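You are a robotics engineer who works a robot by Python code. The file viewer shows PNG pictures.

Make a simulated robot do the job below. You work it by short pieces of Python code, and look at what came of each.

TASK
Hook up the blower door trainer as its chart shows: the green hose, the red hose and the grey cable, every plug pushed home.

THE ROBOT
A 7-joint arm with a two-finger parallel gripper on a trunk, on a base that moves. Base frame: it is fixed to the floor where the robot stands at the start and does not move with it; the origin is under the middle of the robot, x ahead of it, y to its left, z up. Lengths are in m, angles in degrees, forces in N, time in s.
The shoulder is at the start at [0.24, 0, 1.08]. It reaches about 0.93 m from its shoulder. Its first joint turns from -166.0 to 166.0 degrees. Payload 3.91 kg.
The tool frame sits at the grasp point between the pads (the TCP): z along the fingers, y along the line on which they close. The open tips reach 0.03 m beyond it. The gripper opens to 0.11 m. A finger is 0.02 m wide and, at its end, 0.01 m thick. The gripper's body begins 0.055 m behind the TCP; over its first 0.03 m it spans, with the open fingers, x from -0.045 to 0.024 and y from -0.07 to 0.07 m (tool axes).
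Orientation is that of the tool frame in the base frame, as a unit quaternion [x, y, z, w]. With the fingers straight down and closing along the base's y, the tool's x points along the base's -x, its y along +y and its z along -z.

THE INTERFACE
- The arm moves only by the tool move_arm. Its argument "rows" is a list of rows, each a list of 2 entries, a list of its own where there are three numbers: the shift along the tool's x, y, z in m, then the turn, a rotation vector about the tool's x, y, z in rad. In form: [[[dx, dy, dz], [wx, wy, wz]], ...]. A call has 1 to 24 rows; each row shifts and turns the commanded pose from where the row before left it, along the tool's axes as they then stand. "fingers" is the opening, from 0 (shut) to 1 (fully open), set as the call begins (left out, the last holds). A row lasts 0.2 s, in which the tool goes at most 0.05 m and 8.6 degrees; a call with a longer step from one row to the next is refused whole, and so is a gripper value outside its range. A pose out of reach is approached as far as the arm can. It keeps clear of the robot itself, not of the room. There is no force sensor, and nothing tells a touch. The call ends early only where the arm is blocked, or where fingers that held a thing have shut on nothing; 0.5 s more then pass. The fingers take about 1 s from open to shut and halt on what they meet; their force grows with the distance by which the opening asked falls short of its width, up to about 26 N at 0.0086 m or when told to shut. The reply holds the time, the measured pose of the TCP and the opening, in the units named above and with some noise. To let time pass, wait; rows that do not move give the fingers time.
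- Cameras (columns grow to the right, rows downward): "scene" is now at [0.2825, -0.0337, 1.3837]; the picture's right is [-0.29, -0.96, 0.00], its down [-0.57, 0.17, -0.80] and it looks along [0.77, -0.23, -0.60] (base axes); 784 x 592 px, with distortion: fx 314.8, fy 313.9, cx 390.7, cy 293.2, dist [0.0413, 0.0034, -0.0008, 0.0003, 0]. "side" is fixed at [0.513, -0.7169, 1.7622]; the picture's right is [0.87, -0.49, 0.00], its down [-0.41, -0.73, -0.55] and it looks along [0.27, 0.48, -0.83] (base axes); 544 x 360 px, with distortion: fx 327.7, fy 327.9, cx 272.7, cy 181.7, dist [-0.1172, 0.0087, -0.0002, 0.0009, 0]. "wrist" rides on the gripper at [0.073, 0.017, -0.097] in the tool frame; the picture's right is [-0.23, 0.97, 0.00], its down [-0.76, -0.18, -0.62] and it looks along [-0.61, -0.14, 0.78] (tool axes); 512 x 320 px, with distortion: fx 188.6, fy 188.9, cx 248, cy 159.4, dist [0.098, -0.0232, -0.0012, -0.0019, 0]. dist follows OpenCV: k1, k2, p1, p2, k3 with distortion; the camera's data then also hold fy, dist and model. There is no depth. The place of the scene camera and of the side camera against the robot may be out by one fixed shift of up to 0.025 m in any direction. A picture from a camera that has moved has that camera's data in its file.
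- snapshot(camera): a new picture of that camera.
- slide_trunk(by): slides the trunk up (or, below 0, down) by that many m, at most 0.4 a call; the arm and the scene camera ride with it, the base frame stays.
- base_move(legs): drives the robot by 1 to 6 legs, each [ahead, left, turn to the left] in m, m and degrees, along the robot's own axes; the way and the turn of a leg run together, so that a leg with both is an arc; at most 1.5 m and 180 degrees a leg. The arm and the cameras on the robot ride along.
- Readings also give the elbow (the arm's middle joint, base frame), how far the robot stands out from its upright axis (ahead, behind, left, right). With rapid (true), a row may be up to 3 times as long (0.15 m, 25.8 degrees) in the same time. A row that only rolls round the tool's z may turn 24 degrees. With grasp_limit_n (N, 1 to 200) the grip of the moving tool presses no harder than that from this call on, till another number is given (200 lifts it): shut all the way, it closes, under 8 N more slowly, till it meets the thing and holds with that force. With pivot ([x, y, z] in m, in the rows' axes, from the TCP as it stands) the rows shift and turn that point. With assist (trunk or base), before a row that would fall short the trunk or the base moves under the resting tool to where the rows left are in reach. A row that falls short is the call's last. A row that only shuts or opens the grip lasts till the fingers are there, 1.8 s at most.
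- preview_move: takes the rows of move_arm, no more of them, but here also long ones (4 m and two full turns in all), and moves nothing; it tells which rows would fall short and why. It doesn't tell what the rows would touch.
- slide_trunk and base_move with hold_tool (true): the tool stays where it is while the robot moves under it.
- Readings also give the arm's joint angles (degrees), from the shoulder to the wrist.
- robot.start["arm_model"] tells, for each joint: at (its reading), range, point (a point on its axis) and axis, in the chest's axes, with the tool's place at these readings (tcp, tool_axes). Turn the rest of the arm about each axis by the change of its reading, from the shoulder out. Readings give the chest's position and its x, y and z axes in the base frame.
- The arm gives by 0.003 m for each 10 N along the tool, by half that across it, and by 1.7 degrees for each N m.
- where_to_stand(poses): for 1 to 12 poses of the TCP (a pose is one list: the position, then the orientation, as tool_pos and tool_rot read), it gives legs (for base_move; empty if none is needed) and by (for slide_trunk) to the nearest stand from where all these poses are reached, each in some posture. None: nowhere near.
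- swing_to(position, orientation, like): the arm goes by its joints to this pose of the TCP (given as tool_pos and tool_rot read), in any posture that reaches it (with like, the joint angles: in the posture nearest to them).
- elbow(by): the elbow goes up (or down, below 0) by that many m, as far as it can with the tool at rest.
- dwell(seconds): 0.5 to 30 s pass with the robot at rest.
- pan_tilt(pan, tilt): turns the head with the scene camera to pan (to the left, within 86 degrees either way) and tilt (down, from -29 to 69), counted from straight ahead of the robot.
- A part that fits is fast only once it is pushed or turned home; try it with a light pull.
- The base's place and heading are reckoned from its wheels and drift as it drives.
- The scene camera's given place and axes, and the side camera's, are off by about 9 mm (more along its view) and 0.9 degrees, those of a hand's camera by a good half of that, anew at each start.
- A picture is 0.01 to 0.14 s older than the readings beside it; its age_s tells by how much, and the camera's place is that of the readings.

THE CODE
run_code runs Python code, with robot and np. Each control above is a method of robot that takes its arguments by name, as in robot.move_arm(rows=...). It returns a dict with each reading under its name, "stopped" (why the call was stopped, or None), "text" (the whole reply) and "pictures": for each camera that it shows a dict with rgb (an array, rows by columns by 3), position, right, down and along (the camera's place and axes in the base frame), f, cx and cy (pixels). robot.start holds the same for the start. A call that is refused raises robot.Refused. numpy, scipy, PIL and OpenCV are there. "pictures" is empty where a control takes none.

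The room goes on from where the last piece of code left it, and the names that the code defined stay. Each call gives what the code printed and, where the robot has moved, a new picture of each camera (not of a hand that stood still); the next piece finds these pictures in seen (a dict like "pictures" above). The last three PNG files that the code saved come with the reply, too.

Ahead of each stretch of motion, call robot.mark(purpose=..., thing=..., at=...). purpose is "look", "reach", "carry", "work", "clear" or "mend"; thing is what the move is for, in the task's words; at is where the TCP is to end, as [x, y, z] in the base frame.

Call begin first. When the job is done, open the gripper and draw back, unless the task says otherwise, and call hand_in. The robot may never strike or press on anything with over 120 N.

Request:
begin()

```text
The code runs in /workdir/runs/start0.
time: 0.0
tool_pos: [0.3415, -0.3949, 1.1442]
tool_rot: [0.0, 1.0, 0.0, 0.0]
grip_width: 0.11
joint angles: [15.9, 112.6, 64.4, 106.2, 60.0, 106.0, 48.4]
elbow: [0.5428, -0.1209, 1.2314]
trunk travel left (down, up): [-0.595, 0.087]
robot x, y, heading: [0.0023, 0.0014, -0.1]
stands out: [0.619, 0.34, 0.34, 0.465]
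chest position: [0.14, -0.0016, 1.0803]
chest axes: [[1.0, 0.0, 0.0], [0.0, 1.0, 0.0], [0.0, 0.0, 1.0]]
head pan, tilt: [-16.7, 36.7]
at 0 s; pictures: scene, wrist, side
```

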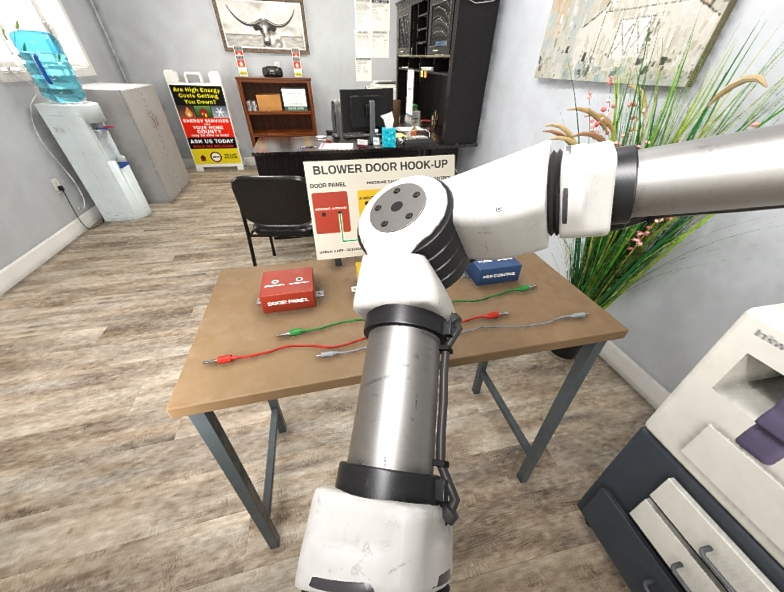

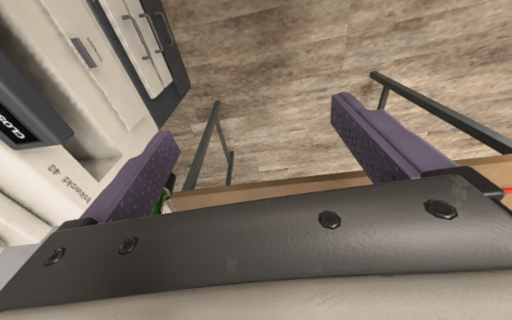

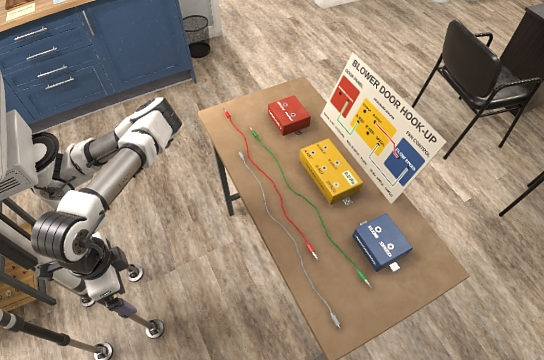

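```python
from PIL import Image
import cv2, pprint
s=robot.start
for k,v in s.items():
    if k!='pictures': print(k, v)
for k,p in s['pictures'].items():
    print(k,{a:(b if a!='rgb' else b.shape) for a,b in p.items()})
def crop(p,box,sc,name):
    im=Image.fromarray(p['rgb'] if isinstance(p,dict) else p).crop(box)
    im=im.resize((int(im.width*sc),int(im.height*sc)),Image.LANCZOS); im.save(name)
crop(s['pictures']['side'],(300,40,460,220),6,'a.png')
crop(s['pictures']['side'],(190,70,480,360),4,'b.png')
crop(s['pictures']['scene'],(160,140,640,430),3,'c.png')
```

```text
stopped None
text time: 0.0
tool_pos: [0.3415, -0.3949, 1.1442]
tool_rot: [0.0, 1.0, 0.0, 0.0]
grip_width: 0.11
joint angles: [15.9, 112.6, 64.4, 106.2, 60.0, 106.0, 48.4]
elbow: [0.5428, -0.1209, 1.2314]
trunk travel left (down, up): [-0.595, 0.087]
robot x, y, heading: [0.0023, 0.0014, -0.1]
stands out: [0.619, 0.34, 0.34, 0.465]
chest position: [0.14, -0.0016, 1.0803]
chest axes: [[1.0, 0.0, 0.0], [0.0, 1.0, 0.0], [0.0, 0.0, 1.0]]
head pan, tilt: [-16.7, 36.7]
time 0.0
tool_pos [0.3415, -0.3949, 1.1442]
tool_rot [0.0, 1.0, 0.0, 0.0]
grip_width 0.11
joint angles [15.9, 112.6, 64.4, 106.2, 60.0, 106.0, 48.4]
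elbow [0.5428, -0.1209, 1.2314]
trunk travel left (down, up) [-0.595, 0.087]
robot x, y, heading [0.0023, 0.0014, -0.1]
stands out [0.619, 0.34, 0.34, 0.465]
chest position [0.14, -0.0016, 1.0803]
chest axes [[1.0, 0.0, 0.0], [0.0, 1.0, 0.0], [0.0, 0.0, 1.0]]
head pan, tilt [-16.7, 36.7]
arm_model {'at': [15.93, 112.61, 64.37, 106.2, 59.98, 106.01, 48.36], 'range': [[-164.0, 164.0], [-66.0, 124.0], [-147.0, 147.0], [2.0, 147.0], [-164.0, 164.0], [-115.0, 115.0], [-172.0, 172.0]], 'point': [[0.1, 0.0, 0.1], [0.1, 0.0, 0.0], [0.1959, -0.0274, 0.0415], [0.4052, -0.1202, 0.1525], [0.3577, -0.2196, 0.2013], [0.2012, -0.3953, 0.2689], [0.2012, -0.3953, 0.1989]], 'axis': [[0.0, 0.0, -1.0], [-0.2745, -0.9616, 0.0], [0.8877, -0.2534, 0.3844], [0.2145, -0.5111, -0.8323], [-0.6389, -0.718, 0.2762], [0.747, -0.6648, -0.0003], [-0.0005, -0.0001, -1.0]], 'slides': [False, False, False, False, False, False, False], 'tcp': [0.2012, -0.3953, 0.0639], 'tool_axes': [[-1.0, 0.0005, 0.0005], [0.0005, 1.0, -0.0001], [-0.0005, -0.0001, -1.0]]}
scene {'position': array([ 0.2825, -0.0337,  1.3837]), 'right': array([-0.287 , -0.9579,  0.    ]), 'down': array([-0.572 ,  0.1714, -0.8022]), 'along': array([ 0.7684, -0.2302, -0.5971]), 'f': 314.8, 'cx': 390.7, 'cy': 293.2, 'fy': 313.9, 'dist': array([ 0.0413,  0.0034, -0.0008,  0.0003,  0.    ]), 'model': 'radial', 'age_s': 0.083, 'rgb': (592, 784, 3)}
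wrist {'position': array([ 0.2684, -0.3778,  1.2432]), 'right': array([0.2274, 0.9738, 0.0013]), 'down': array([ 0.7618, -0.1786,  0.6228]), 'along': array([ 0.6067, -0.1407, -0.7824]), 'f': 188.6, 'cx': 248.0, 'cy': 159.4, 'fy': 188.9, 'dist': array([ 0.098 , -0.0232, -0.0012, -0.0019,  0.    ]), 'model': 'radial', 'age_s': 0.109, 'rgb': (320, 512, 3)}
side {'position': array([ 0.513 , -0.7169,  1.7622]), 'right': array([ 0.8694, -0.494 ,  0.    ]), 'down': array([-0.4122, -0.7254, -0.5512]), 'along': array([ 0.2723,  0.4793, -0.8344]), 'f': 327.7, 'cx': 272.7, 'cy': 181.7, 'fy': 327.9, 'dist': array([-0.1172,  0.0087, -0.0002,  0.0009,  0.    ]), 'model': 'radial', 'age_s': 0.091, 'rgb': (360, 544, 3)}
at 0 s; pictures: a.png, b.png, c.png
```

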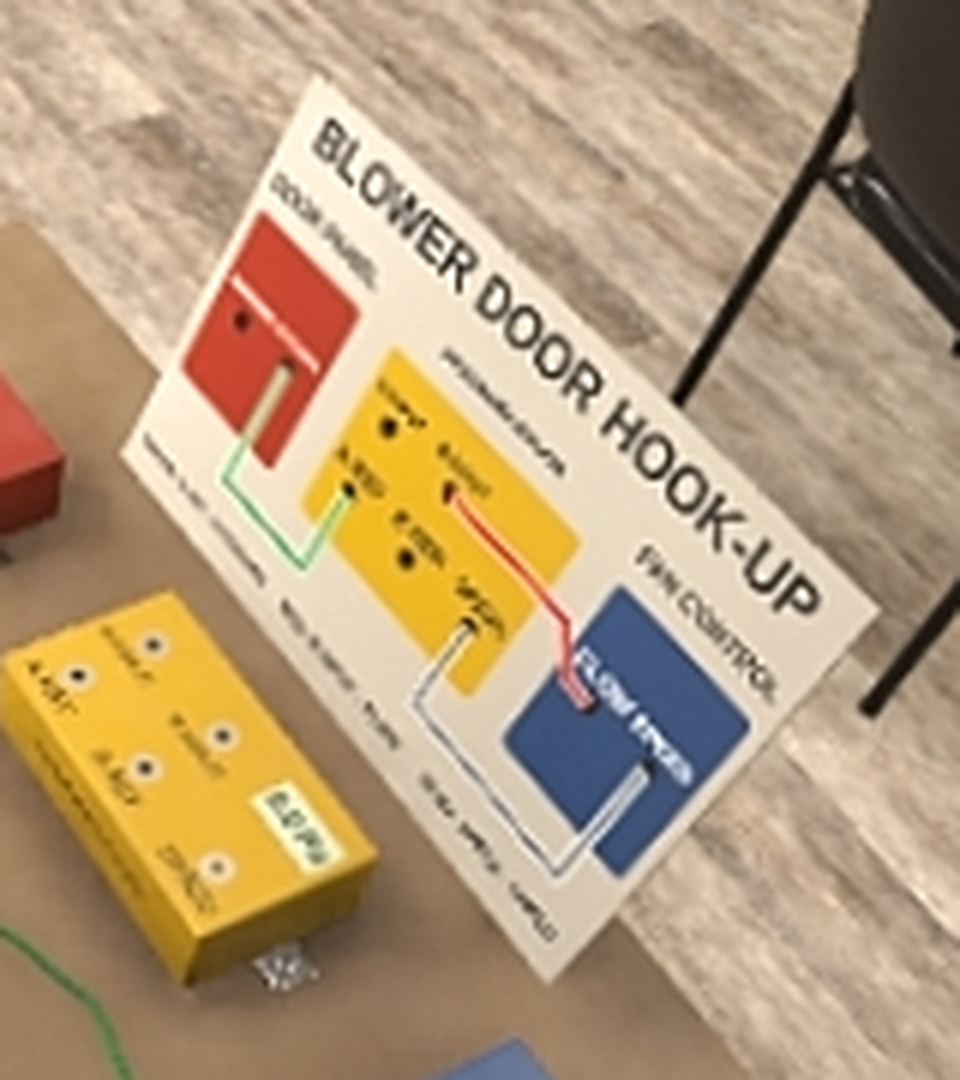

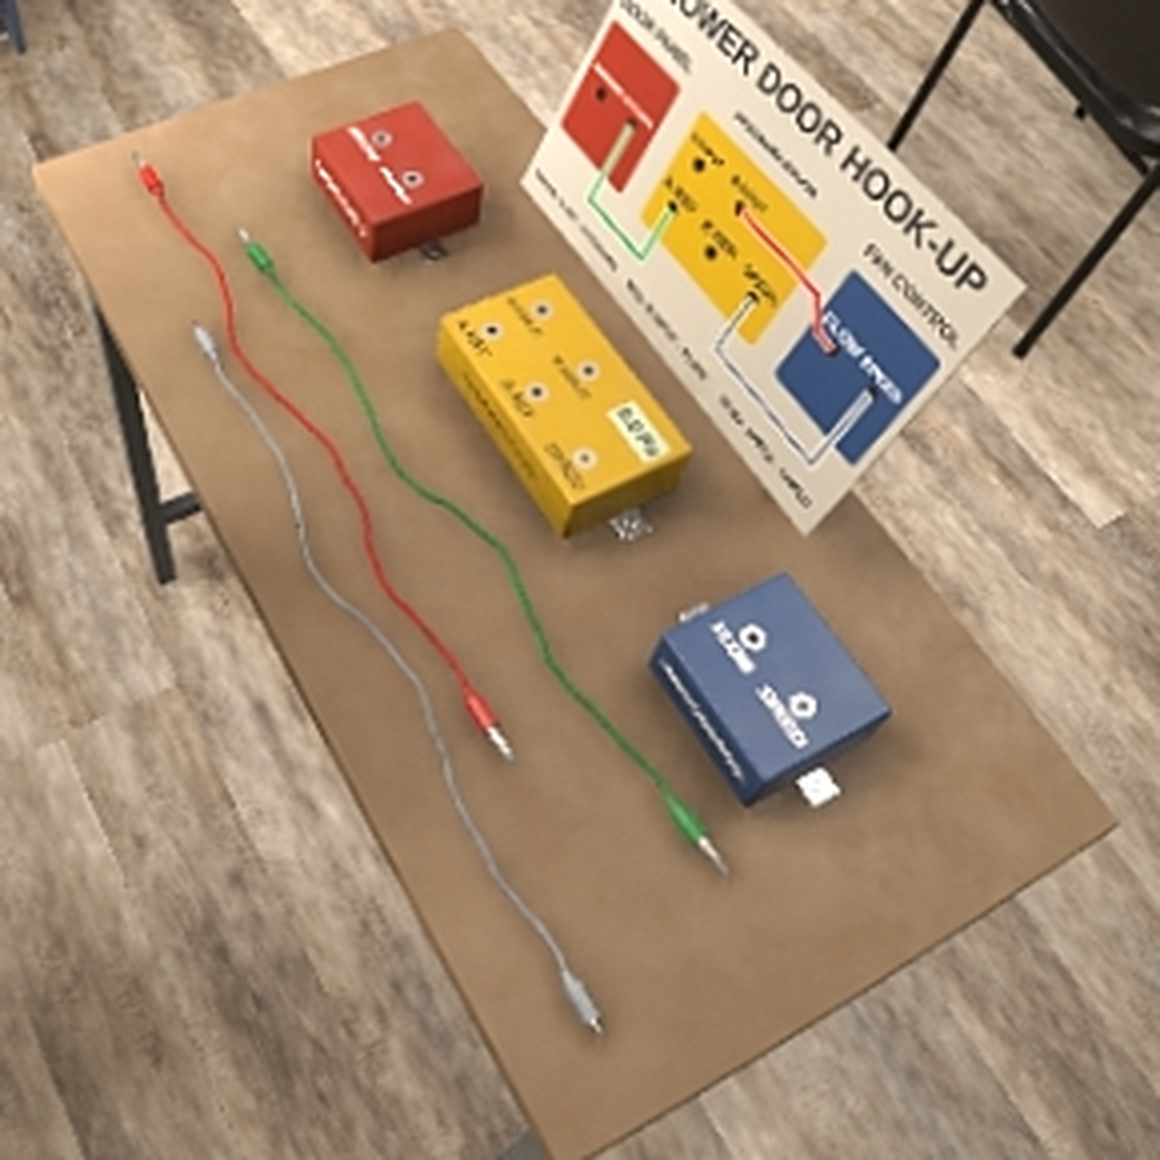

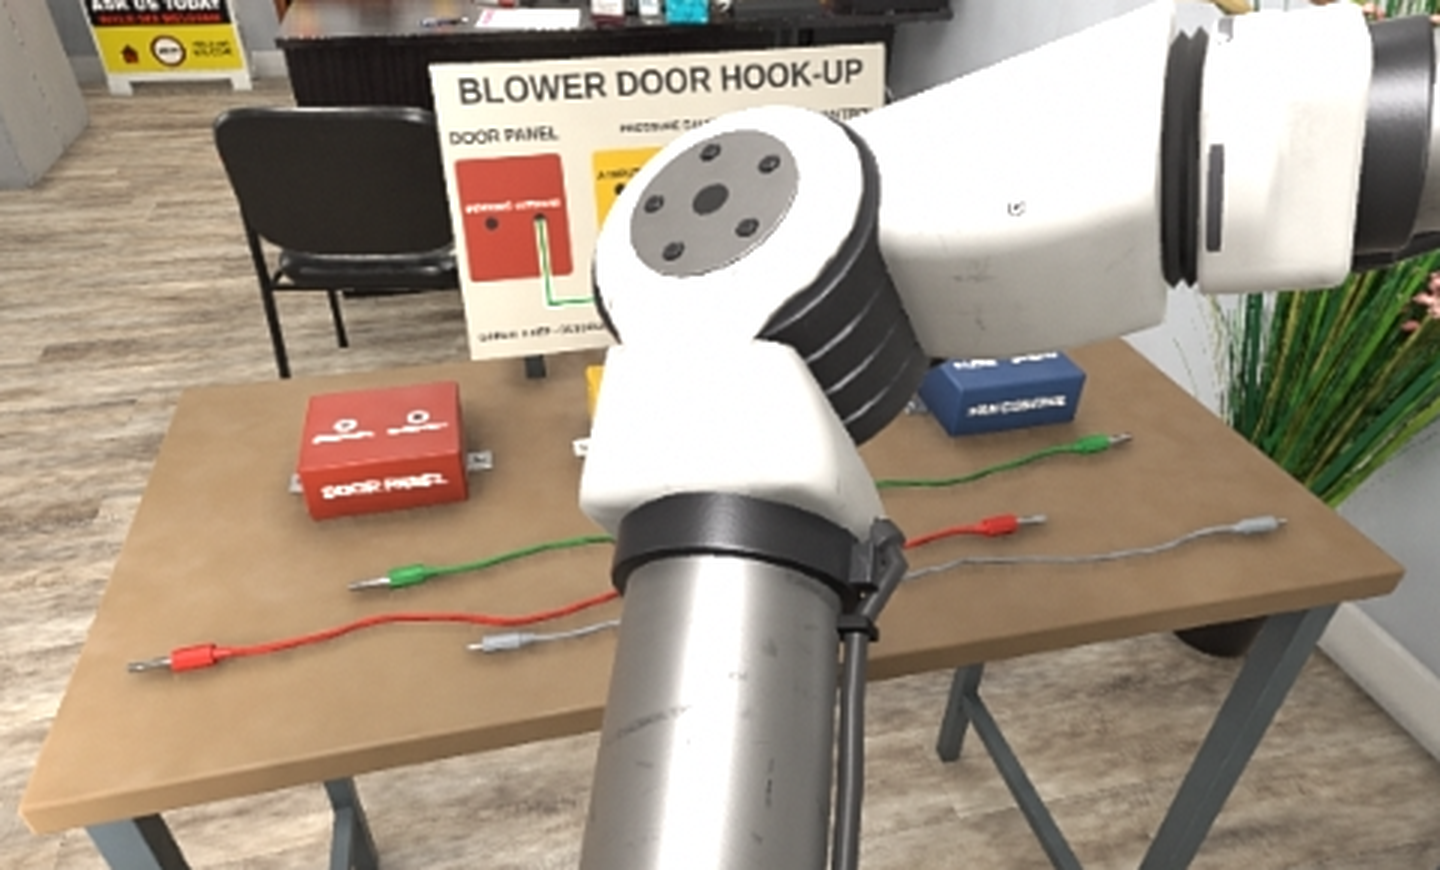

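```python
from scipy.spatial.transform import Rotation as Rot, Slerp
from scipy.optimize import least_squares
np.set_printoptions(precision=4,suppress=True,linewidth=150)
def Kof(p): return np.array([[p['f'],0,p['cx']],[0,p['fy'],p['cy']],[0,0,1.]])
def Rof(p): return np.stack([p['right'],p['down'],p['along']],1)
def ray(p,uv):
    n=cv2.undistortPointsIter(np.array([[uv]],float),Kof(p),np.array(p['dist'],float),None,None,(3,100,1e-10))[0,0] if hasattr(cv2,'undistortPointsIter') else cv2.undistortPoints(np.array([[uv]],float),Kof(p),np.array(p['dist'],float))[0,0]
    d=Rof(p)@np.array([n[0],n[1],1]); return np.array(p['position'],float),d/np.linalg.norm(d)
def proj(p,X):
    X=np.atleast_2d(np.array(X,float)); c=(X-p['position'])@Rof(p)
    return cv2.projectPoints(c,np.zeros(3),np.zeros(3),Kof(p),np.array(p['dist'],float))[0][:,0]
def tri(obs):
    A=np.zeros((3,3));b=np.zeros(3);rs=[ray(p,uv) for p,uv in obs]
    for o,d in rs:
        M=np.eye(3)-np.outer(d,d);A+=M;b+=M@o
    X=np.linalg.solve(A,b)
    return X,[float(np.linalg.norm(np.cross(X-o,d))) for o,d in rs]
def onz(p,uv,z):
    o,d=ray(p,uv); return o+d*(z-o[2])/d[2]
S0=s['pictures']['scene'];D0=s['pictures']['side']
def c_(u,v): return (160+(u+.5)/3-.5,140+(v+.5)/3-.5)
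def b_(u,v): return (190+(u+.5)/4-.5,70+(v+.5)/4-.5)
pts={'tableNL':((20,810),(34,167)),'tableFL':((185,388),(455,28)),'indoor':((345,425),(381,138)),'outdoor':((418,416),(413,178)),
'redL':((194,657),(151,180)),'redLtip':((129,667),(134,153)),'greenL':((407,576),(258,256)),'greenLtip':((350,586),(241,229)),'greyL':((502,642),(206,341)),
'redR':((998,526),(481,712)),'redRtip':((1045,519),(512,758)),'greenR':((1093,444),(688,821)),'greenRtip':((1131,437),(726,873)),'greyR':((1260,525),(582,1000))}
for k,(a,b) in pts.items():
    print(k,*tri([(S0,c_(*a)),(D0,b_(*b))]))
```

```text
tableNL [0.7252 0.2527 0.8531] [0.011543221890639626, 0.011543221890639591]
tableFL [1.1898 0.2108 0.868 ] [0.012091634452167929, 0.012091634452168026]
indoor [1.0036 0.0541 0.9183] [0.008718995829608913, 0.008718995829608821]
outdoor [ 1.002  -0.0054  0.9179] [0.00799369742319928, 0.00799369742319924]
redL [0.814  0.1647 0.8652] [0.01080658172131995, 0.010806581721319757]
redLtip [0.8139 0.2039 0.8684] [0.010898313219289102, 0.010898313219288898]
greenL [0.8555 0.0206 0.8678] [0.007797720650785098, 0.007797720650785216]
greenLtip [0.8593 0.0624 0.8644] [0.008918639275093516, 0.008918639275093308]
greyL [ 0.7722 -0.0404  0.8614] [0.007287291843226854, 0.0072872918432268915]
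redR [ 0.7882 -0.4535  0.8633] [0.0015988840933244576, 0.0015988840933243715]
redRtip [ 0.7866 -0.4954  0.8639] [0.00018666753263487312, 0.0001866675326345396]
greenR [ 0.8667 -0.5975  0.8664] [0.0006467148750834471, 0.000646714875083542]
greenRtip [ 0.8682 -0.6403  0.8645] [0.00037809908575255416, 0.00037809908575227097]
greyR [ 0.732  -0.6596  0.864 ] [0.002403017842453769, 0.002403017842453868]
at 0 s; pictures: none, as the robot has not moved
```

```python
for k,uv in {'A_IN':(541,309),'B_IN':(588,370),'A_REF':(491,330),'B_REF':(536,392),'SPEED':(585,457),'FLOW':(753,637),'FSPEED':(803,706)}.items():
    print(k,onz(D0,b_(*uv),0.915))
for k,uv in {'FR':(1117,824),'NL':(34,167),'FL':(455,28),'N':(552,1155),'R':(585,1158)}.items():
    print(k,onz(D0,b_(*uv),0.858))
print('NR',onz(S0,c_(1405,570),0.858))
import time
t=time.time()
r=robot.snapshot(camera='side'); print(r.keys(), r['text'], time.time()-t)
def avg(cam,n=6):
    ims=[]
    for i in range(n):
        p=robot.snapshot(camera=cam)['pictures'][cam]; ims.append(p['rgb'].astype(np.float32))
    p=dict(p); p['rgb']=np.clip(np.mean(ims,0)+.5,0,255).astype(np.uint8); p['sd']=float(np.std(ims,0).mean()); return p
D1=avg('side',8);print(D1['sd'],D1['position'],D1['along'])
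crop(D1,(290,230,390,340),9,'a.png')
crop(D1,(210,85,320,175),9,'b.png')
S1=avg('scene',8);print(S1['sd'],S1['position'],S1['along'])
crop(S1,(190,260,370,380),7,'c.png')
```

```text
A_IN [ 1.0102 -0.1951  0.915 ]
B_IN [ 1.0071 -0.2665  0.915 ]
A_REF [ 0.9612 -0.1932  0.915 ]
B_REF [ 0.9577 -0.2638  0.915 ]
SPEED [ 0.9556 -0.3339  0.915 ]
FLOW [ 0.9715 -0.52    0.915 ]
FSPEED [ 0.9685 -0.5797  0.915 ]
FR [ 1.1427 -0.7649  0.858 ]
NL [0.7172 0.2326 0.858 ]
FL [1.1869 0.2046 0.858 ]
N [ 0.6652 -0.7277  0.858 ]
R [ 0.6821 -0.7398  0.858 ]
NR [ 0.6583 -0.7328  0.858 ]
dict_keys(['stopped', 'text', 'taken', 'pictures']) taken 1.0021350383758545
0.7124048471450806 [ 0.513  -0.7169  1.7622] [ 0.2723  0.4793 -0.8344]
0.7282372713088989 [ 0.2825 -0.0337  1.3837] [ 0.7684 -0.2302 -0.5971]
at 0 s; pictures: a.png, b.png, c.png
```

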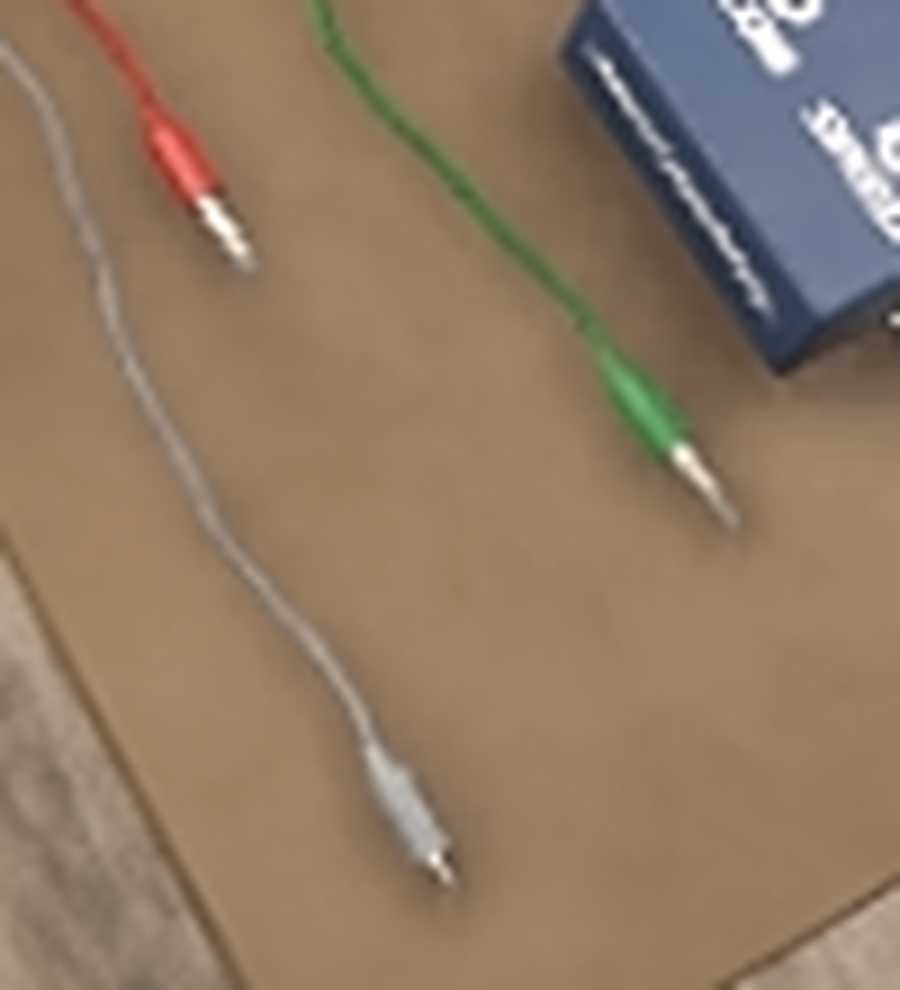

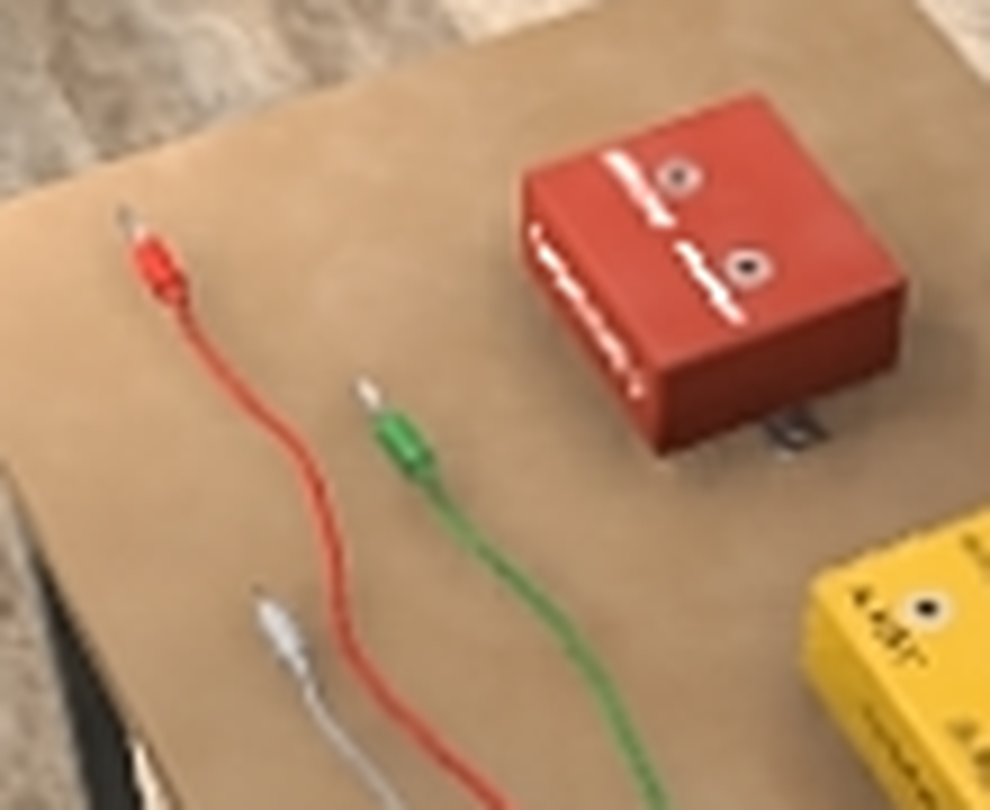

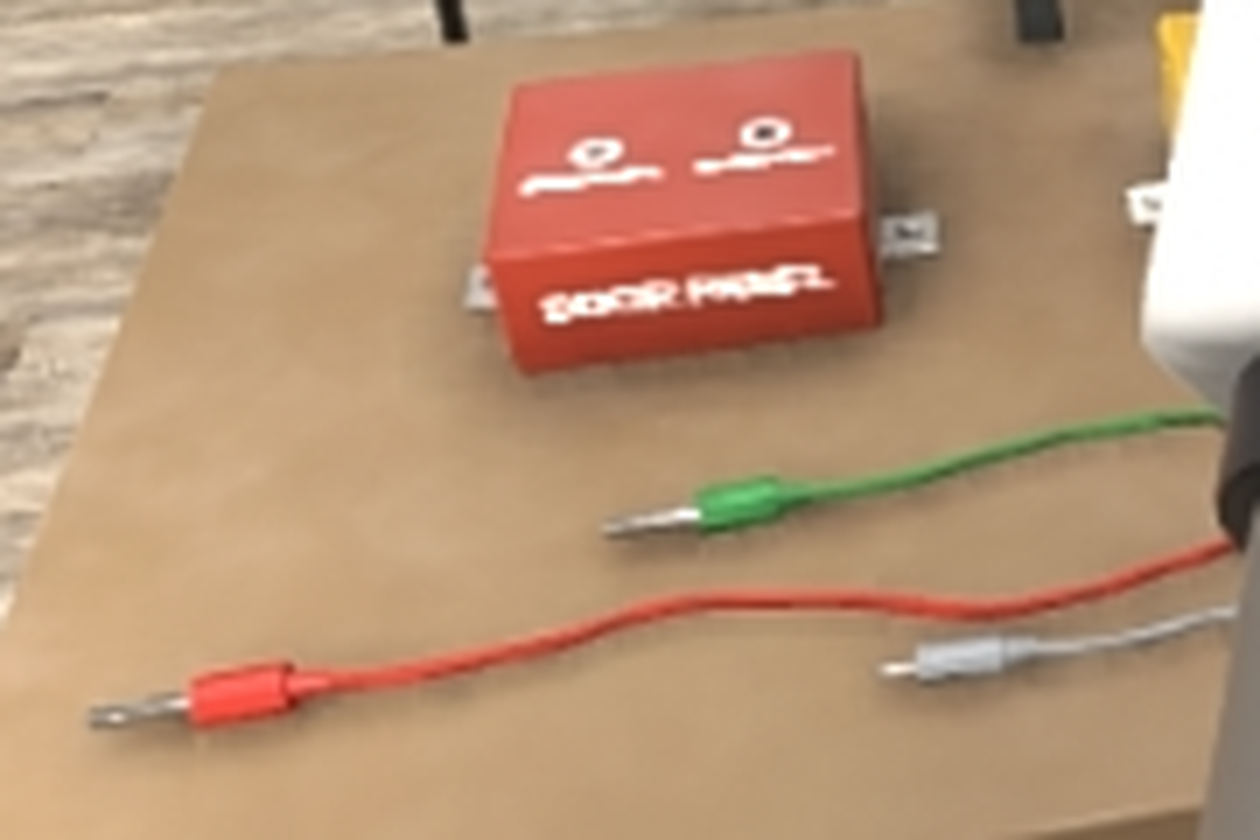

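```python
am=s['arm_model']
AT=np.array(am['at']);RNG=np.array(am['range']);PT=np.array(am['point']);AX=np.array(am['axis']);AX/=np.linalg.norm(AX,axis=1)[:,None]
def fk(q):
    R=np.eye(3);t=np.zeros(3);P=[]
    for i in range(7):
        P.append(R@PT[i]+t)
        Ri=Rot.from_rotvec(AX[i]*np.radians(q[i]-AT[i])).as_matrix()
        t=R@(PT[i]-Ri@PT[i])+t;R=R@Ri
    return R@np.array(am['tcp'])+t,R@np.array(am['tool_axes']).T,np.array(P)
def jac(q):
    R=np.eye(3);t=np.zeros(3);P=[];A=[]
    for i in range(7):
        P.append(R@PT[i]+t);A.append(R@AX[i])
        Ri=Rot.from_rotvec(AX[i]*np.radians(q[i]-AT[i])).as_matrix()
        t=R@(PT[i]-Ri@PT[i])+t;R=R@Ri
    p=R@np.array(am['tcp'])+t
    return p,R@np.array(am['tool_axes']).T,np.array([np.r_[np.cross(a,p-o),a] for a,o in zip(A,P)]).T
def ik(q,p,R):
    q=np.array(q,float)
    for it in range(40):
        p0,R0,J=jac(q);e=np.r_[p-p0,Rot.from_matrix(R@R0.T).as_rotvec()]
        if np.linalg.norm(e)<1e-4:break
        q=np.clip(q+np.degrees(J.T@np.linalg.solve(J@J.T+1e-4*np.eye(6),e)),RNG[:,0],RNG[:,1])
    return q,np.linalg.norm(e)
def Rpick(az,th=45):
    a=np.array([np.cos(np.radians(az)),np.sin(np.radians(az)),0]);u=np.array([0,0,1.]);t=np.radians(th)
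    z=np.sin(t)*a-np.cos(t)*u;x=np.cos(t)*a+np.sin(t)*u
    return np.stack([x,np.cross(z,x),z],1)
def Rins(az,th=45):  # az: direction in which the fingers point
    return Rpick(az+180,th-90)
print(Rins(0))
for uv in [(580,507),(583,520),(640,592)]: print('copier floor',onz(S0,uv,0.0))
for uv in [(645,425),(752,307)]: print('copier',[onz(S0,uv,z) for z in (0.4,0.7,1.0)])
W0=s['pictures']['wrist']
print('copier by wrist',onz(W0,(190,85),0.05),onz(W0,(160,0),0.05))
plugs={'gR':([.867,-.598,.866],-90),'gL':([.856,.02,.866],87),'rL':([.814,.165,.866],90),'rR':([.788,-.454,.866],-92),'yL':([.772,-.04,.864],87),'yR':([.732,-.66,.864],-93)}
socks={'gR':[.961,-.193,.915],'gL':[1.0,-.008,.915],'rL':[1.007,-.2665,.915],'rR':[.9715,-.52,.915],'yL':[.956,-.334,.915],'yR':[.9685,-.58,.915]}
poses=[]
for k in plugs:
    R=Rpick(plugs[k][1]);poses.append(list(np.array(plugs[k][0])-0.02*R[:,2])+list(Rot.from_matrix(R).as_quat()))
    R=Rins(0);poses.append(list(np.array(socks[k])+[0,0,.018]-0.02*R[:,2])+list(Rot.from_matrix(R).as_quat()))
print(robot.where_to_stand(poses=[[float(x) for x in p] for p in poses])['text'])
crop(W0,(0,0,512,320),3,'a.png')
crop(D1,(0,80,200,360),4,'b.png')
```

```text
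[[-0.7071  0.      0.7071]
 [ 0.      1.     -0.    ]
 [-0.7071  0.     -0.7071]]
copier floor [ 0.5577 -0.8621  0.    ]
copier floor [ 0.5217 -0.8411  0.    ]
copier floor [ 0.3255 -0.8641  0.    ]
copier [array([ 0.6144, -1.0018,  0.4   ]), array([ 0.5132, -0.7065,  0.7   ]), array([ 0.412 , -0.4113,  1.    ])]
copier [array([ 0.9552, -2.0054,  0.4   ]), array([ 0.7501, -1.4041,  0.7   ]), array([ 0.5449, -0.8028,  1.    ])]
copier by wrist [ 0.5552 -0.8028  0.05  ] [ 0.1808 -0.7746  0.05  ]
legs: [[0.15, -0.15, 0.0]]
by: 0.0
at 0 s; pictures: scene, wrist, side, a.png, b.png
```

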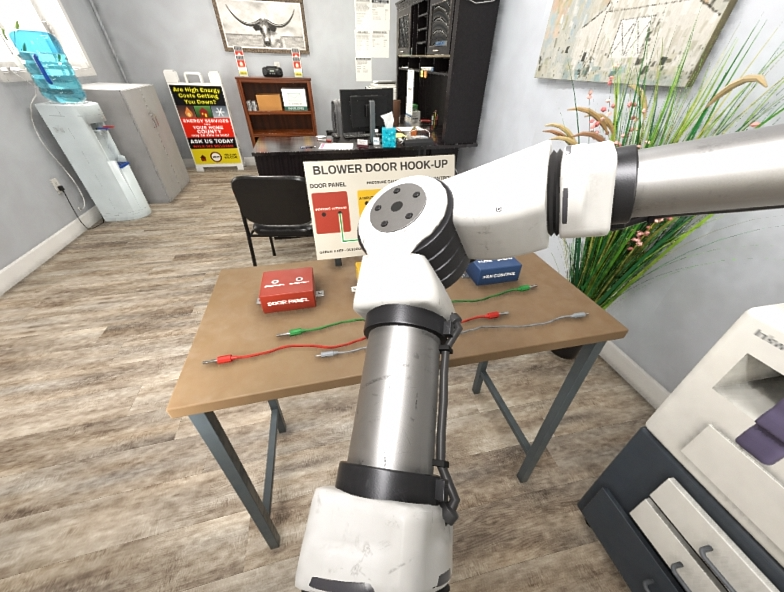

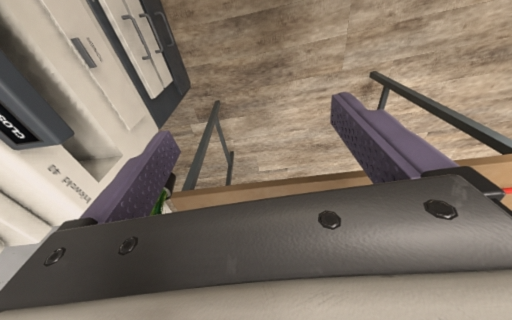

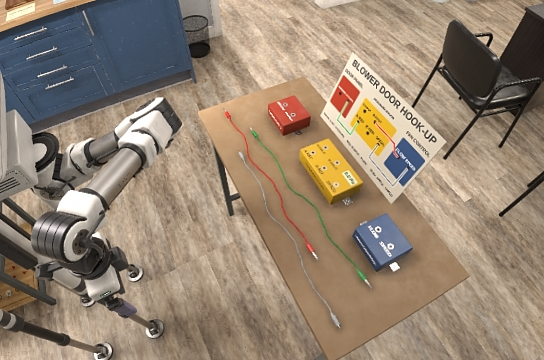

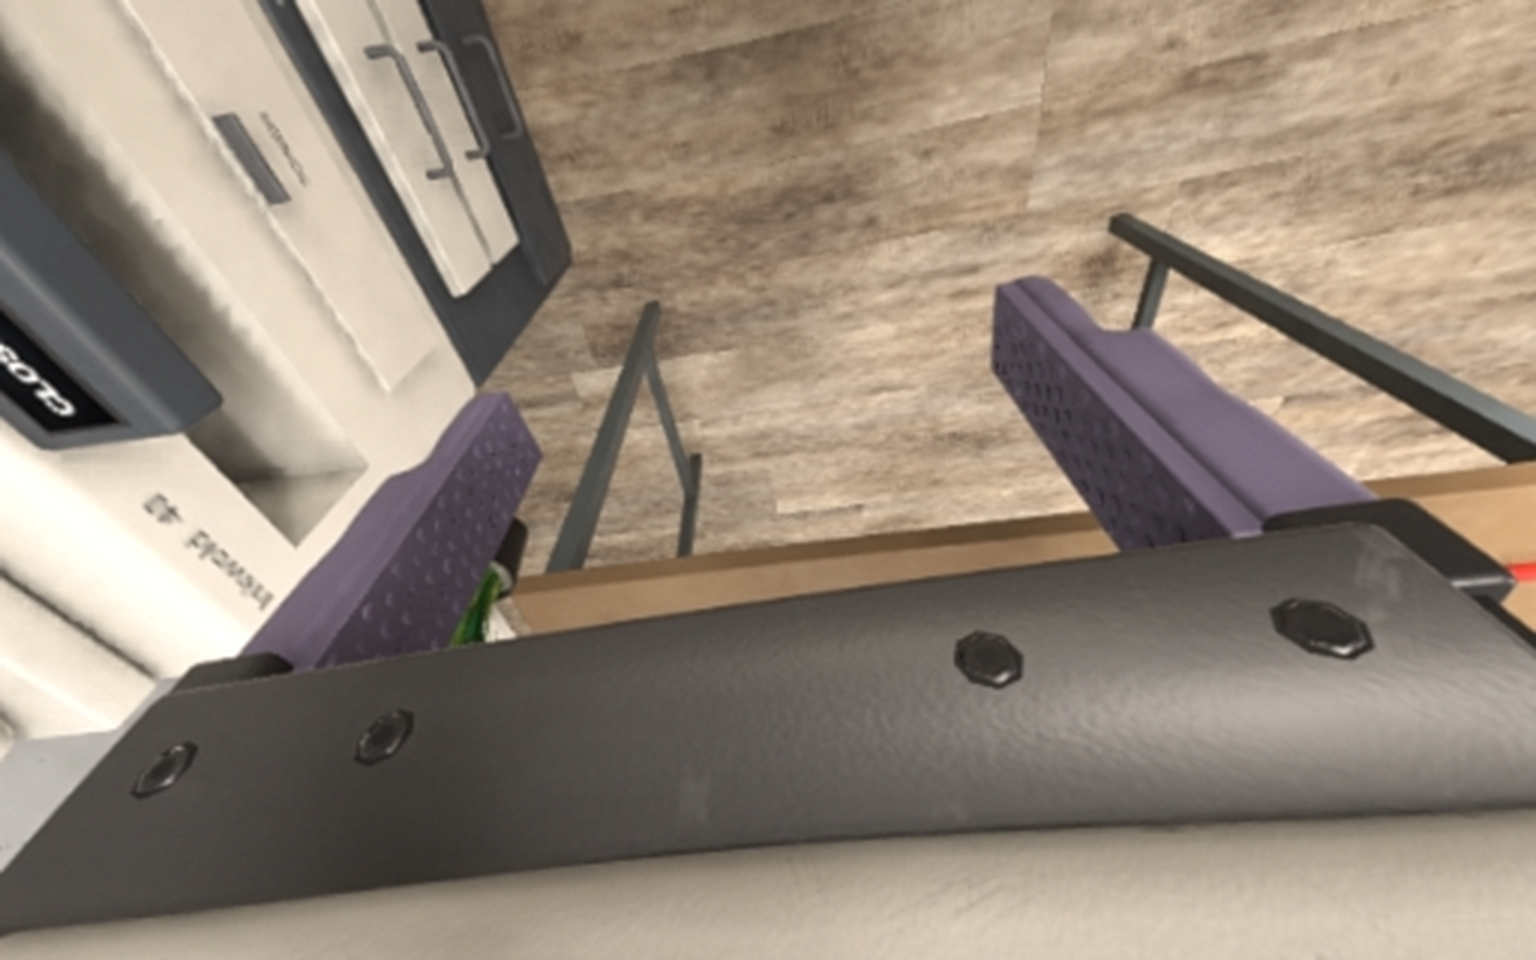

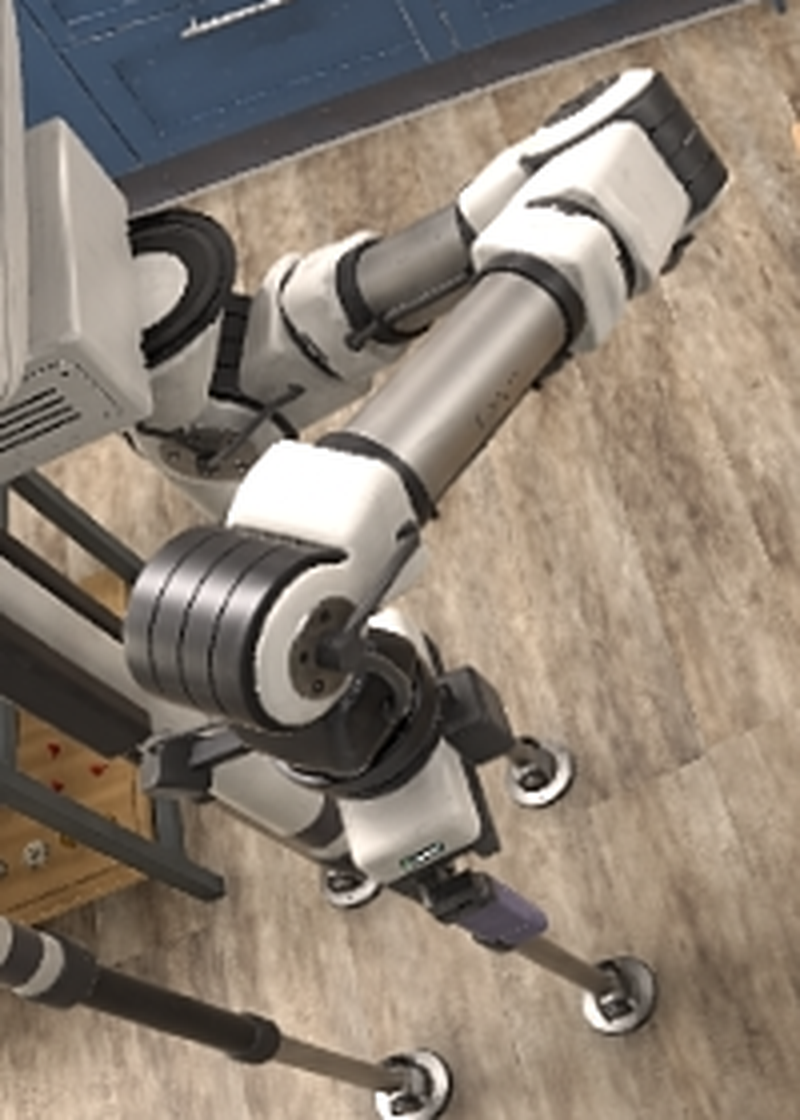

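```python
for uv in [(73,133),(17,148),(0,50)]: print('panel',[onz(W0,uv,z) for z in (0.85,0.95,1.0,1.05)])
print('copier top corner',tri([(S0,(752,307)),(W0,(75,215))]))
print('niche',tri([(S0,(718,390)),(W0,(121,156))]))
def simpath(q,chest,wps):
    out=[]
    p0,R0,_=fk(q);p0=p0+chest
    for name,p,R in wps:
        sl=Slerp([0,1],Rot.from_matrix([R0,R]));emax=0
        for t in np.linspace(0,1,12)[1:]:
            q,e=ik(q,p0+(p-p0)*t-chest,sl(t).as_matrix());emax=max(e,emax)
        p0,R0=p,R
        out.append((name,q.round(0),round(emax,3),(fk(q)[2][3]+chest).round(2)))
    return out
for base in [(0.15,-0.15,0),(0.18,-0.2,0.06)]:
    chest=np.array([.14+base[0],base[1],1.08+base[2]]);wps=[]
    for k in plugs:
        R=Rpick(plugs[k][1]);wps.append((k+' pick',np.array(plugs[k][0])-0.02*R[:,2],R))
        R=Rins(0);wps.append((k+' ins ',np.array(socks[k])+[0,0,.018]-0.02*R[:,2],R))
    print(base)
    for o in simpath(AT,chest,wps):print(*o)
```

```text
panel [array([ 0.4092, -0.8162,  0.85  ]), array([ 0.3734, -0.7047,  0.95  ]), array([ 0.3555, -0.649 ,  1.    ]), array([ 0.3376, -0.5932,  1.05  ])]
panel [array([ 0.4179, -0.9657,  0.85  ]), array([ 0.3799, -0.8162,  0.95  ]), array([ 0.3609, -0.7414,  1.    ]), array([ 0.3419, -0.6667,  1.05  ])]
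panel [array([ 0.2467, -0.8044,  0.85  ]), array([ 0.2522, -0.6959,  0.95  ]), array([ 0.255 , -0.6417,  1.    ]), array([ 0.2578, -0.5874,  1.05  ])]
copier top corner (array([ 0.5642, -0.8639,  0.9617]), [0.00743172763529981, 0.0074317276352996765])
niche (array([ 0.4831, -0.7484,  0.858 ]), [0.0020620390918239893, 0.0020620390918238453])
(0.15, -0.15, 0)
gR pick [-13.  73.  80.  90.  94.  56.  20.] 0.0 [ 0.73 -0.11  0.98]
gR ins  [-54. 103.  95. 121. 127.  65.  99.] 0.0 [0.62 0.12 1.16]
gL pick [-39. 124. 132. 112.  92.  80. 172.] 0.669 [0.65 0.03 1.26]
gL ins  [-71. 106. 100. 110. 115.  43. 124.] 0.611 [0.54 0.17 1.17]
rL pick [-49. 124. 144. 113.  96.  67. 172.] 0.735 [0.61 0.07 1.26]
rL ins  [-39. 108. 101. 110. 123.  62.  94.] 0.696 [0.68 0.04 1.19]
rR pick [-40.  76.  90. 118.  89.  53.  19.] 0.0 [0.68 0.05 0.99]
rR ins  [ -1. 109. 108.  89. 117.  73.  83.] 0.0 [ 0.73 -0.18  1.18]
yL pick [-42. 124. 123. 128.  92.  88. 172.] 0.426 [0.64 0.03 1.27]
yL ins  [-32. 107.  99. 115. 125.  72.  86.] 0.326 [0.7  0.   1.18]
yR pick [ -7.  70.  83. 104. 109.  57.  -1.] 0.0 [ 0.73 -0.14  0.96]
yR ins  [  8. 104. 105.  79. 119.  77.  86.] 0.0 [ 0.73 -0.23  1.16]
(0.18, -0.2, 0.06)
gR pick [-23.  66.  86.  99.  99.  54.  20.] 0.0 [ 0.74 -0.1   0.99]
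gR ins  [-62. 101. 104. 127. 137.  59.  96.] 0.0 [0.62 0.1  1.2 ]
gL pick [-35. 124. 147. 114.  96.  66. 172.] 0.565 [ 0.69 -0.04  1.32]
gL ins  [-75. 110. 112. 111. 123.  30. 117.] 0.499 [0.54 0.12 1.25]
rL pick [-50. 124. 147. 111. 101.  57. 172.] 0.74 [0.64 0.03 1.32]
rL ins  [-44. 111. 112. 117. 133.  55.  84.] 0.608 [0.69 0.01 1.26]
rR pick [-49.  79. 103. 124.  90.  43.  24.] 0.0 [0.67 0.04 1.06]
rR ins  [ -5. 111. 116. 102. 122.  69.  71.] 0.0 [ 0.76 -0.2   1.25]
yL pick [-34. 124. 145. 131.  98.  71. 172.] 0.273 [ 0.69 -0.04  1.32]
yL ins  [-37. 109. 109. 124. 133.  66.  76.] 0.218 [ 0.71 -0.02  1.25]
yR pick [-16.  66.  92. 113. 116.  52.  -3.] 0.0 [ 0.74 -0.14  0.99]
yR ins  [  2. 105. 112.  93. 123.  74.  75.] 0.0 [ 0.77 -0.24  1.22]
at 0 s; pictures: none, as the robot has not moved
```

```python
def swivel(q):
    p,R,P=fk(q);S,E,W=P[1],P[3],P[5];n=(W-S)/np.linalg.norm(W-S)
    up=np.array([0,0,1.])-n*n[2];up/=np.linalg.norm(up);lf=np.cross(up,n)
    return np.degrees(np.arctan2((E-S)@lf,(E-S)@up))
def wrap(a): return (a+180)%360-180
def iksw(p,R,sw,q0):
    def f(q):
        p0,R0,_=fk(q);return np.r_[(p-p0)*3,Rot.from_matrix(R@R0.T).as_rotvec(),np.radians(wrap(swivel(q)-sw))]
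    r=least_squares(f,q0,method='lm');q=wrap(r.x)
    if q[5]<0:q[4]=wrap(q[4]+180);q[5]*=-1;q[6]=wrap(q[6]+180)
    return q,r.cost
chest=np.array([.14+.15,-.18,1.08])
for k in plugs:
    R=Rpick(plugs[k][1]);p=np.array(plugs[k][0])-0.02*R[:,2]
    R2=Rins(0);p2=np.array(socks[k])+[0,0,.018]-0.02*R2[:,2]
    for sw in (45,70,90,110,135):
        q,c=iksw(p-chest,R,sw,[-30,100,90,100,90,70,20 if k[1]=='R' else 180]);q2,c2=iksw(p2-chest,R2,sw,[-30,100,90,100,120,60,90])
        print(k,sw,q.round(0),round(c,3),(fk(q)[2][3]+chest).round(2),'|',q2.round(0),round(c2,3))
```

```text
gR 45 [ -7. 116. 128.  93.   6.  19.  69.] 0.0 [ 0.72 -0.17  1.22] | [-51. 129. 114. 122. 124.  40.  82.] 0.0
gR 70 [-15. 100. 108.  93.  58.  29.  31.] 0.0 [ 0.74 -0.12  1.13] | [-58. 108.  99. 122. 125.  58.  99.] 0.0
gR 90 [-18.  86.  94.  93.  79.  43.  22.] 0.0 [ 0.74 -0.1   1.05] | [-59.  91.  89. 122. 130.  72. 111.] 0.0
gR 110 [-18.  72.  80.  93.  94.  58.  21.] 0.0 [ 0.73 -0.11  0.97] | [-57.  73.  78. 122. 137.  84. 123.] 0.0
gR 135 [-11.  55.  60.  93. 109.  75.  24.] 0.0 [ 0.69 -0.15  0.89] | [-49.  53.  62. 122. 150.  97. 140.] 0.0
gL 45 [ -48.  121.  125.  112.   99.   84. -145.] 0.0 [0.62 0.04 1.25] | [-66. 126. 119. 107. 108.  21. 115.] 0.0
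gL 70 [ -58.  102.  107.  112.  114.  104. -140.] 0.0 [0.61 0.1  1.15] | [-73. 107. 101. 107. 111.  40. 129.] 0.0
gL 90 [ -61.   86.   96.  112.  128.  118. -130.] 0.0 [0.59 0.12 1.05] | [-75.  91.  89. 107. 117.  54. 138.] 0.0
gL 110 [ -61.   70.   84.  112.  148.  130. -116.] 0.0 [0.58 0.1  0.96] | [-73.  75.  77. 107. 124.  68. 147.] 0.0
gL 135 [ -55.   50.   67.  112. -179.  135.  -89.] 0.0 [0.58 0.03 0.86] | [-64.  56.  58. 107. 136.  84. 161.] 0.0
rL 45 [ -66.  121.  125.  111.  107.   77. -135.] 0.0 [0.54 0.1  1.25] | [-36. 127. 118. 111. 118.  43.  84.] 0.0
rL 70 [ -76.  102.  107.  111.  121.   96. -127.] 0.0 [0.51 0.16 1.15] | [-43. 107. 100. 111. 124.  61.  97.] 0.0
rL 90 [ -79.   86.   96.  111.  135.  109. -116.] 0.0 [0.49 0.17 1.05] | [-45.  91.  89. 111. 131.  74. 108.] 0.0
rL 110 [ -79.   70.   84.  111.  152.  119. -102.] 0.0 [0.49 0.15 0.96] | [-43.  75.  77. 111. 140.  86. 120.] 0.0
rL 135 [-73.  50.  67. 111. 179. 124. -79.] 0.0 [0.5  0.08 0.86] | [-34.  55.  59. 111. 155.  97. 137.] 0.0
rR 45 [-31. 123. 124. 120.  -1.  15.  87.] 0.0 [ 0.67 -0.05  1.26] | [  1. 122. 123.  94. 107.  60.  76.] 0.0
rR 70 [-41. 103. 107. 120.  62.  27.  33.] 0.0 [0.68 0.02 1.15] | [ -7. 105. 103.  94. 122.  76.  85.] 0.0
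rR 90 [-44.  86.  96. 120.  80.  44.  24.] 0.0 [0.67 0.04 1.05] | [ -8.  91.  89.  94. 134.  88.  94.] 0.0
rR 110 [-45.  69.  86. 120.  91.  61.  22.] 0.0 [0.65 0.03 0.95] | [ -6.  76.  75.  94. 148.  97. 105.] 0.0
rR 135 [-40.  48.  71. 120. 103.  82.  25.] 0.0 [ 0.62 -0.03  0.85] | [  2.  60.  55.  94. 168. 104. 122.] 0.0
yL 45 [ -47.  124.  122.  128.   96.   88. -160.] 0.0 [0.62 0.03 1.27] | [-29. 128. 116. 117. 118.  52.  74.] 0.0
yL 70 [ -58.  104.  107.  128.  107.  110. -156.] 0.0 [0.61 0.1  1.16] | [-37. 108.  99. 117. 125.  70.  87.] 0.0
yL 90 [ -61.   86.   98.  128.  120.  126. -147.] 0.0 [0.59 0.12 1.05] | [-38.  91.  89. 117. 133.  83.  98.] 0.0
yL 110 [ -63.   68.   89.  128.  140.  140. -132.] 0.0 [0.58 0.1  0.95] | [-36.  74.  78. 117. 143.  95. 111.] 0.0
yL 135 [ -59.   46.   76.  128. -179.  148.  -95.] 0.0 [0.56 0.03 0.84] | [-28.  54.  61. 117. 160. 105. 130.] 0.0
yR 45 [  1. 120. 126. 108.  49.   6.  19.] 0.0 [ 0.71 -0.21  1.24] | [ 10. 119. 126.  85. 104.  62.  79.] 0.0
yR 70 [ -9. 102. 108. 108.  90.  25.  -8.] 0.0 [ 0.75 -0.16  1.14] | [  3. 104. 104.  85. 120.  77.  85.] 0.0
yR 90 [-12.  86.  96. 108. 100.  41.  -6.] 0.0 [ 0.75 -0.14  1.05] | [  1.  91.  89.  85. 134.  88.  93.] 0.0
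yR 110 [-12.  70.  84. 108. 108.  57.  -1.] 0.0 [ 0.73 -0.15  0.96] | [  3.  78.  74.  85. 149.  96. 104.] 0.0
yR 135 [ -6.  50.  66. 108. 119.  75.   8.] 0.0 [ 0.68 -0.18  0.86] | [ 11.  63.  53.  85. 170. 102. 120.] 0.0
at 0 s; pictures: none, as the robot has not moved
```

```python
for chest in [np.array([.14+.10,-.22,1.08]),np.array([.14+.10,-.22,1.16])]:
  print(chest)
  for k in plugs:
    R=Rpick(plugs[k][1]);p=np.array(plugs[k][0])-0.02*R[:,2]
    R2=Rins(-10);p2=np.array(socks[k])+[0,0,.018]-0.02*R2[:,2]
    for sw in (50,80):
        q,c=iksw(p-chest,R,sw,[-30,100,90,100,90,70,20 if k[1]=='R' else 180]);q2,c2=iksw(p2-chest,R2,sw,[-30,100,90,100,120,60,90])
        print(k,sw,q.round(0),round(c,3),(fk(q)[2][3]+chest).round(2),'|',q2.round(0),round(c2,3))
print([m for m in dir(robot) if not m.startswith('_')])
```

```text
[ 0.24 -0.22  1.08]
gR 50 [-12. 112. 125.  86.  12.  28.  69.] 0.0 [ 0.68 -0.18  1.19] | [-55. 123. 114. 111. 114.  28. 110.] 0.0
gR 80 [-20.  93. 101.  86.  60.  40.  39.] 0.0 [ 0.69 -0.13  1.09] | [-62.  99.  94. 111. 118.  50. 127.] 0.0
gL 50 [ -49.  115.  123.  100.  103.   86. -136.] 0.0 [0.58 0.01 1.21] | [-63. 118. 120.  90.  62.  19. 175.] 0.0
gL 80 [ -58.   94.  101.  100.  124.  107. -127.] 0.0 [0.56 0.07 1.1 ] | [-70.  98.  96.  90.  92.  40. 166.] 0.0
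rL 50 [ -65.  114.  123.   97.  109.   78. -126.] 0.0 [0.51 0.07 1.21] | [-42. 121. 117. 101. 111.  32. 109.] 0.0
rL 80 [ -73.   94.  101.   97.  129.   98. -115.] 0.0 [0.48 0.11 1.1 ] | [-48.  99.  95. 101. 119.  53. 123.] 0.0
rR 50 [-36. 117. 121. 112.  11.  25.  80.] 0.0 [ 0.62 -0.05  1.23] | [ -9. 119. 119.  93. 111.  49.  91.] 0.0
rR 80 [-45.  94. 101. 112.  61.  40.  42.] 0.0 [0.62 0.01 1.1 ] | [-16.  98.  96.  93. 126.  68. 103.] 0.0
yL 50 [ -52.  119.  120.  119.  101.   90. -150.] 0.0 [0.57 0.01 1.24] | [-38. 123. 114. 111. 119.  40.  94.] 0.0
yL 80 [ -61.   95.  102.  119.  118.  114. -141.] 0.0 [0.54 0.08 1.1 ] | [-44.  99.  94. 111. 125.  61. 111.] 0.0
yR 50 [ -8. 116. 122. 105.  35.  12.  40.] 0.0 [ 0.67 -0.21  1.22] | [ -0. 117. 121.  85. 109.  52.  92.] 0.0
yR 80 [-17.  94. 101. 105.  83.  33.   8.] 0.0 [ 0.69 -0.15  1.1 ] | [ -7.  98.  97.  85. 126.  70. 102.] 0.0
[ 0.24 -0.22  1.16]
gR 50 [ -9. 104. 130.  83.   9.  23.  77.] 0.0 [ 0.69 -0.19  1.23] | [-51. 116. 123. 110. 134.  27.  94.] 0.0
gR 80 [-18.  87. 106.  83.  61.  35.  44.] 0.0 [ 0.69 -0.14  1.13] | [-60.  93. 103. 110. 129.  46. 122.] 0.0
gL 50 [ -46.  107.  129.   97.  109.   83. -141.] 0.0 [0.6  0.01 1.25] | [-61. 111. 125.  89.  77.  13. 164.] 0.0
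gL 80 [ -56.   88.  108.   97.  129.  102. -130.] 0.0 [0.57 0.06 1.13] | [-69.  92. 102.  89. 100.  34. 163.] 0.0
rL 50 [ -61.  107.  129.   94.  115.   76. -131.] 0.0 [0.53 0.08 1.24] | [-38. 114. 124. 100. 127.  30.  96.] 0.0
rL 80 [ -72.   87.  107.   94.  135.   94. -118.] 0.0 [0.48 0.11 1.13] | [-47.  93. 102. 100. 129.  49. 118.] 0.0
rR 50 [-32. 110. 129. 108.   9.  19.  90.] 0.0 [ 0.65 -0.06  1.26] | [ -7. 112. 125.  92. 122.  48.  83.] 0.0
rR 80 [-44.  88. 109. 108.  65.  35.  46.] 0.0 [0.62 0.   1.14] | [-15.  92. 102.  92. 134.  65.  98.] 0.0
yL 50 [ -47.  111.  129.  115.  108.   87. -156.] 0.0 [0.6  0.01 1.27] | [-34. 116. 123. 110. 133.  40.  83.] 0.0
yL 80 [ -59.   89.  110.  115.  126.  110. -144.] 0.0 [0.55 0.07 1.14] | [-43.  93. 103. 110. 135.  57. 105.] 0.0
yR 50 [ -4. 108. 129. 102.  32.   6.  49.] 0.0 [ 0.69 -0.22  1.25] | [  2. 110. 126.  84. 118.  50.  84.] 0.0
yR 80 [-15.  88. 108. 102.  89.  28.   9.] 0.0 [ 0.7  -0.16  1.13] | [ -6.  92. 102.  84. 133.  66.  98.] 0.0
['Refused', 'start']
at 0 s; pictures: none, as the robot has not moved
```

```python
robot.mark(purpose='reach',thing='green hose, right plug',at=[0.867,-0.585,0.88])
r=robot.slide_trunk(by=0.06);print(r['text'])
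S2=avg('scene',4)
r=robot.base_move(legs=[[0.11,-0.22,0]]);print(r['text'])
S3=avg('scene',4)
crop(S3,(100,140,640,450),3,'a.png')
```

```text
time: 1.3
tool_pos: [0.3426, -0.3956, 1.203]
tool_rot: [0.0, 1.0, 0.0, 0.0]
grip_width: 0.11
joint angles: [15.9, 112.4, 64.4, 106.3, 60.1, 106.1, 48.3]
elbow: [0.5479, -0.1236, 1.2903]
trunk travel left (down, up): [-0.655, 0.027]
robot x, y, heading: [0.0023, 0.0014, -0.1]
stands out: [0.62, 0.34, 0.34, 0.465]
chest position: [0.1396, -0.0009, 1.1413]
chest axes: [[1.0, 0.0, -0.0002], [0.0, 1.0, 0.0], [0.0002, 0.0, 1.0]]
head pan, tilt: [-16.7, 36.7]
time: 3.9
tool_pos: [0.4499, -0.6121, 1.2032]
tool_rot: [-0.002, 1.0, -0.001, 0.0]
grip_width: 0.11
joint angles: [16.0, 112.5, 64.3, 106.2, 60.1, 106.1, 48.3]
elbow: [0.652, -0.3361, 1.2925]
trunk travel left (down, up): [-0.655, 0.027]
robot x, y, heading: [0.1084, -0.2206, 0.3]
stands out: [0.62, 0.34, 0.34, 0.466]
chest position: [0.247, -0.2184, 1.1397]
chest axes: [[1.0, 0.0048, 0.0], [-0.0048, 1.0, 0.0003], [0.0, -0.0003, 1.0]]
head pan, tilt: [-16.7, 36.7]
at 4 s; pictures: scene, wrist, side, a.png
```

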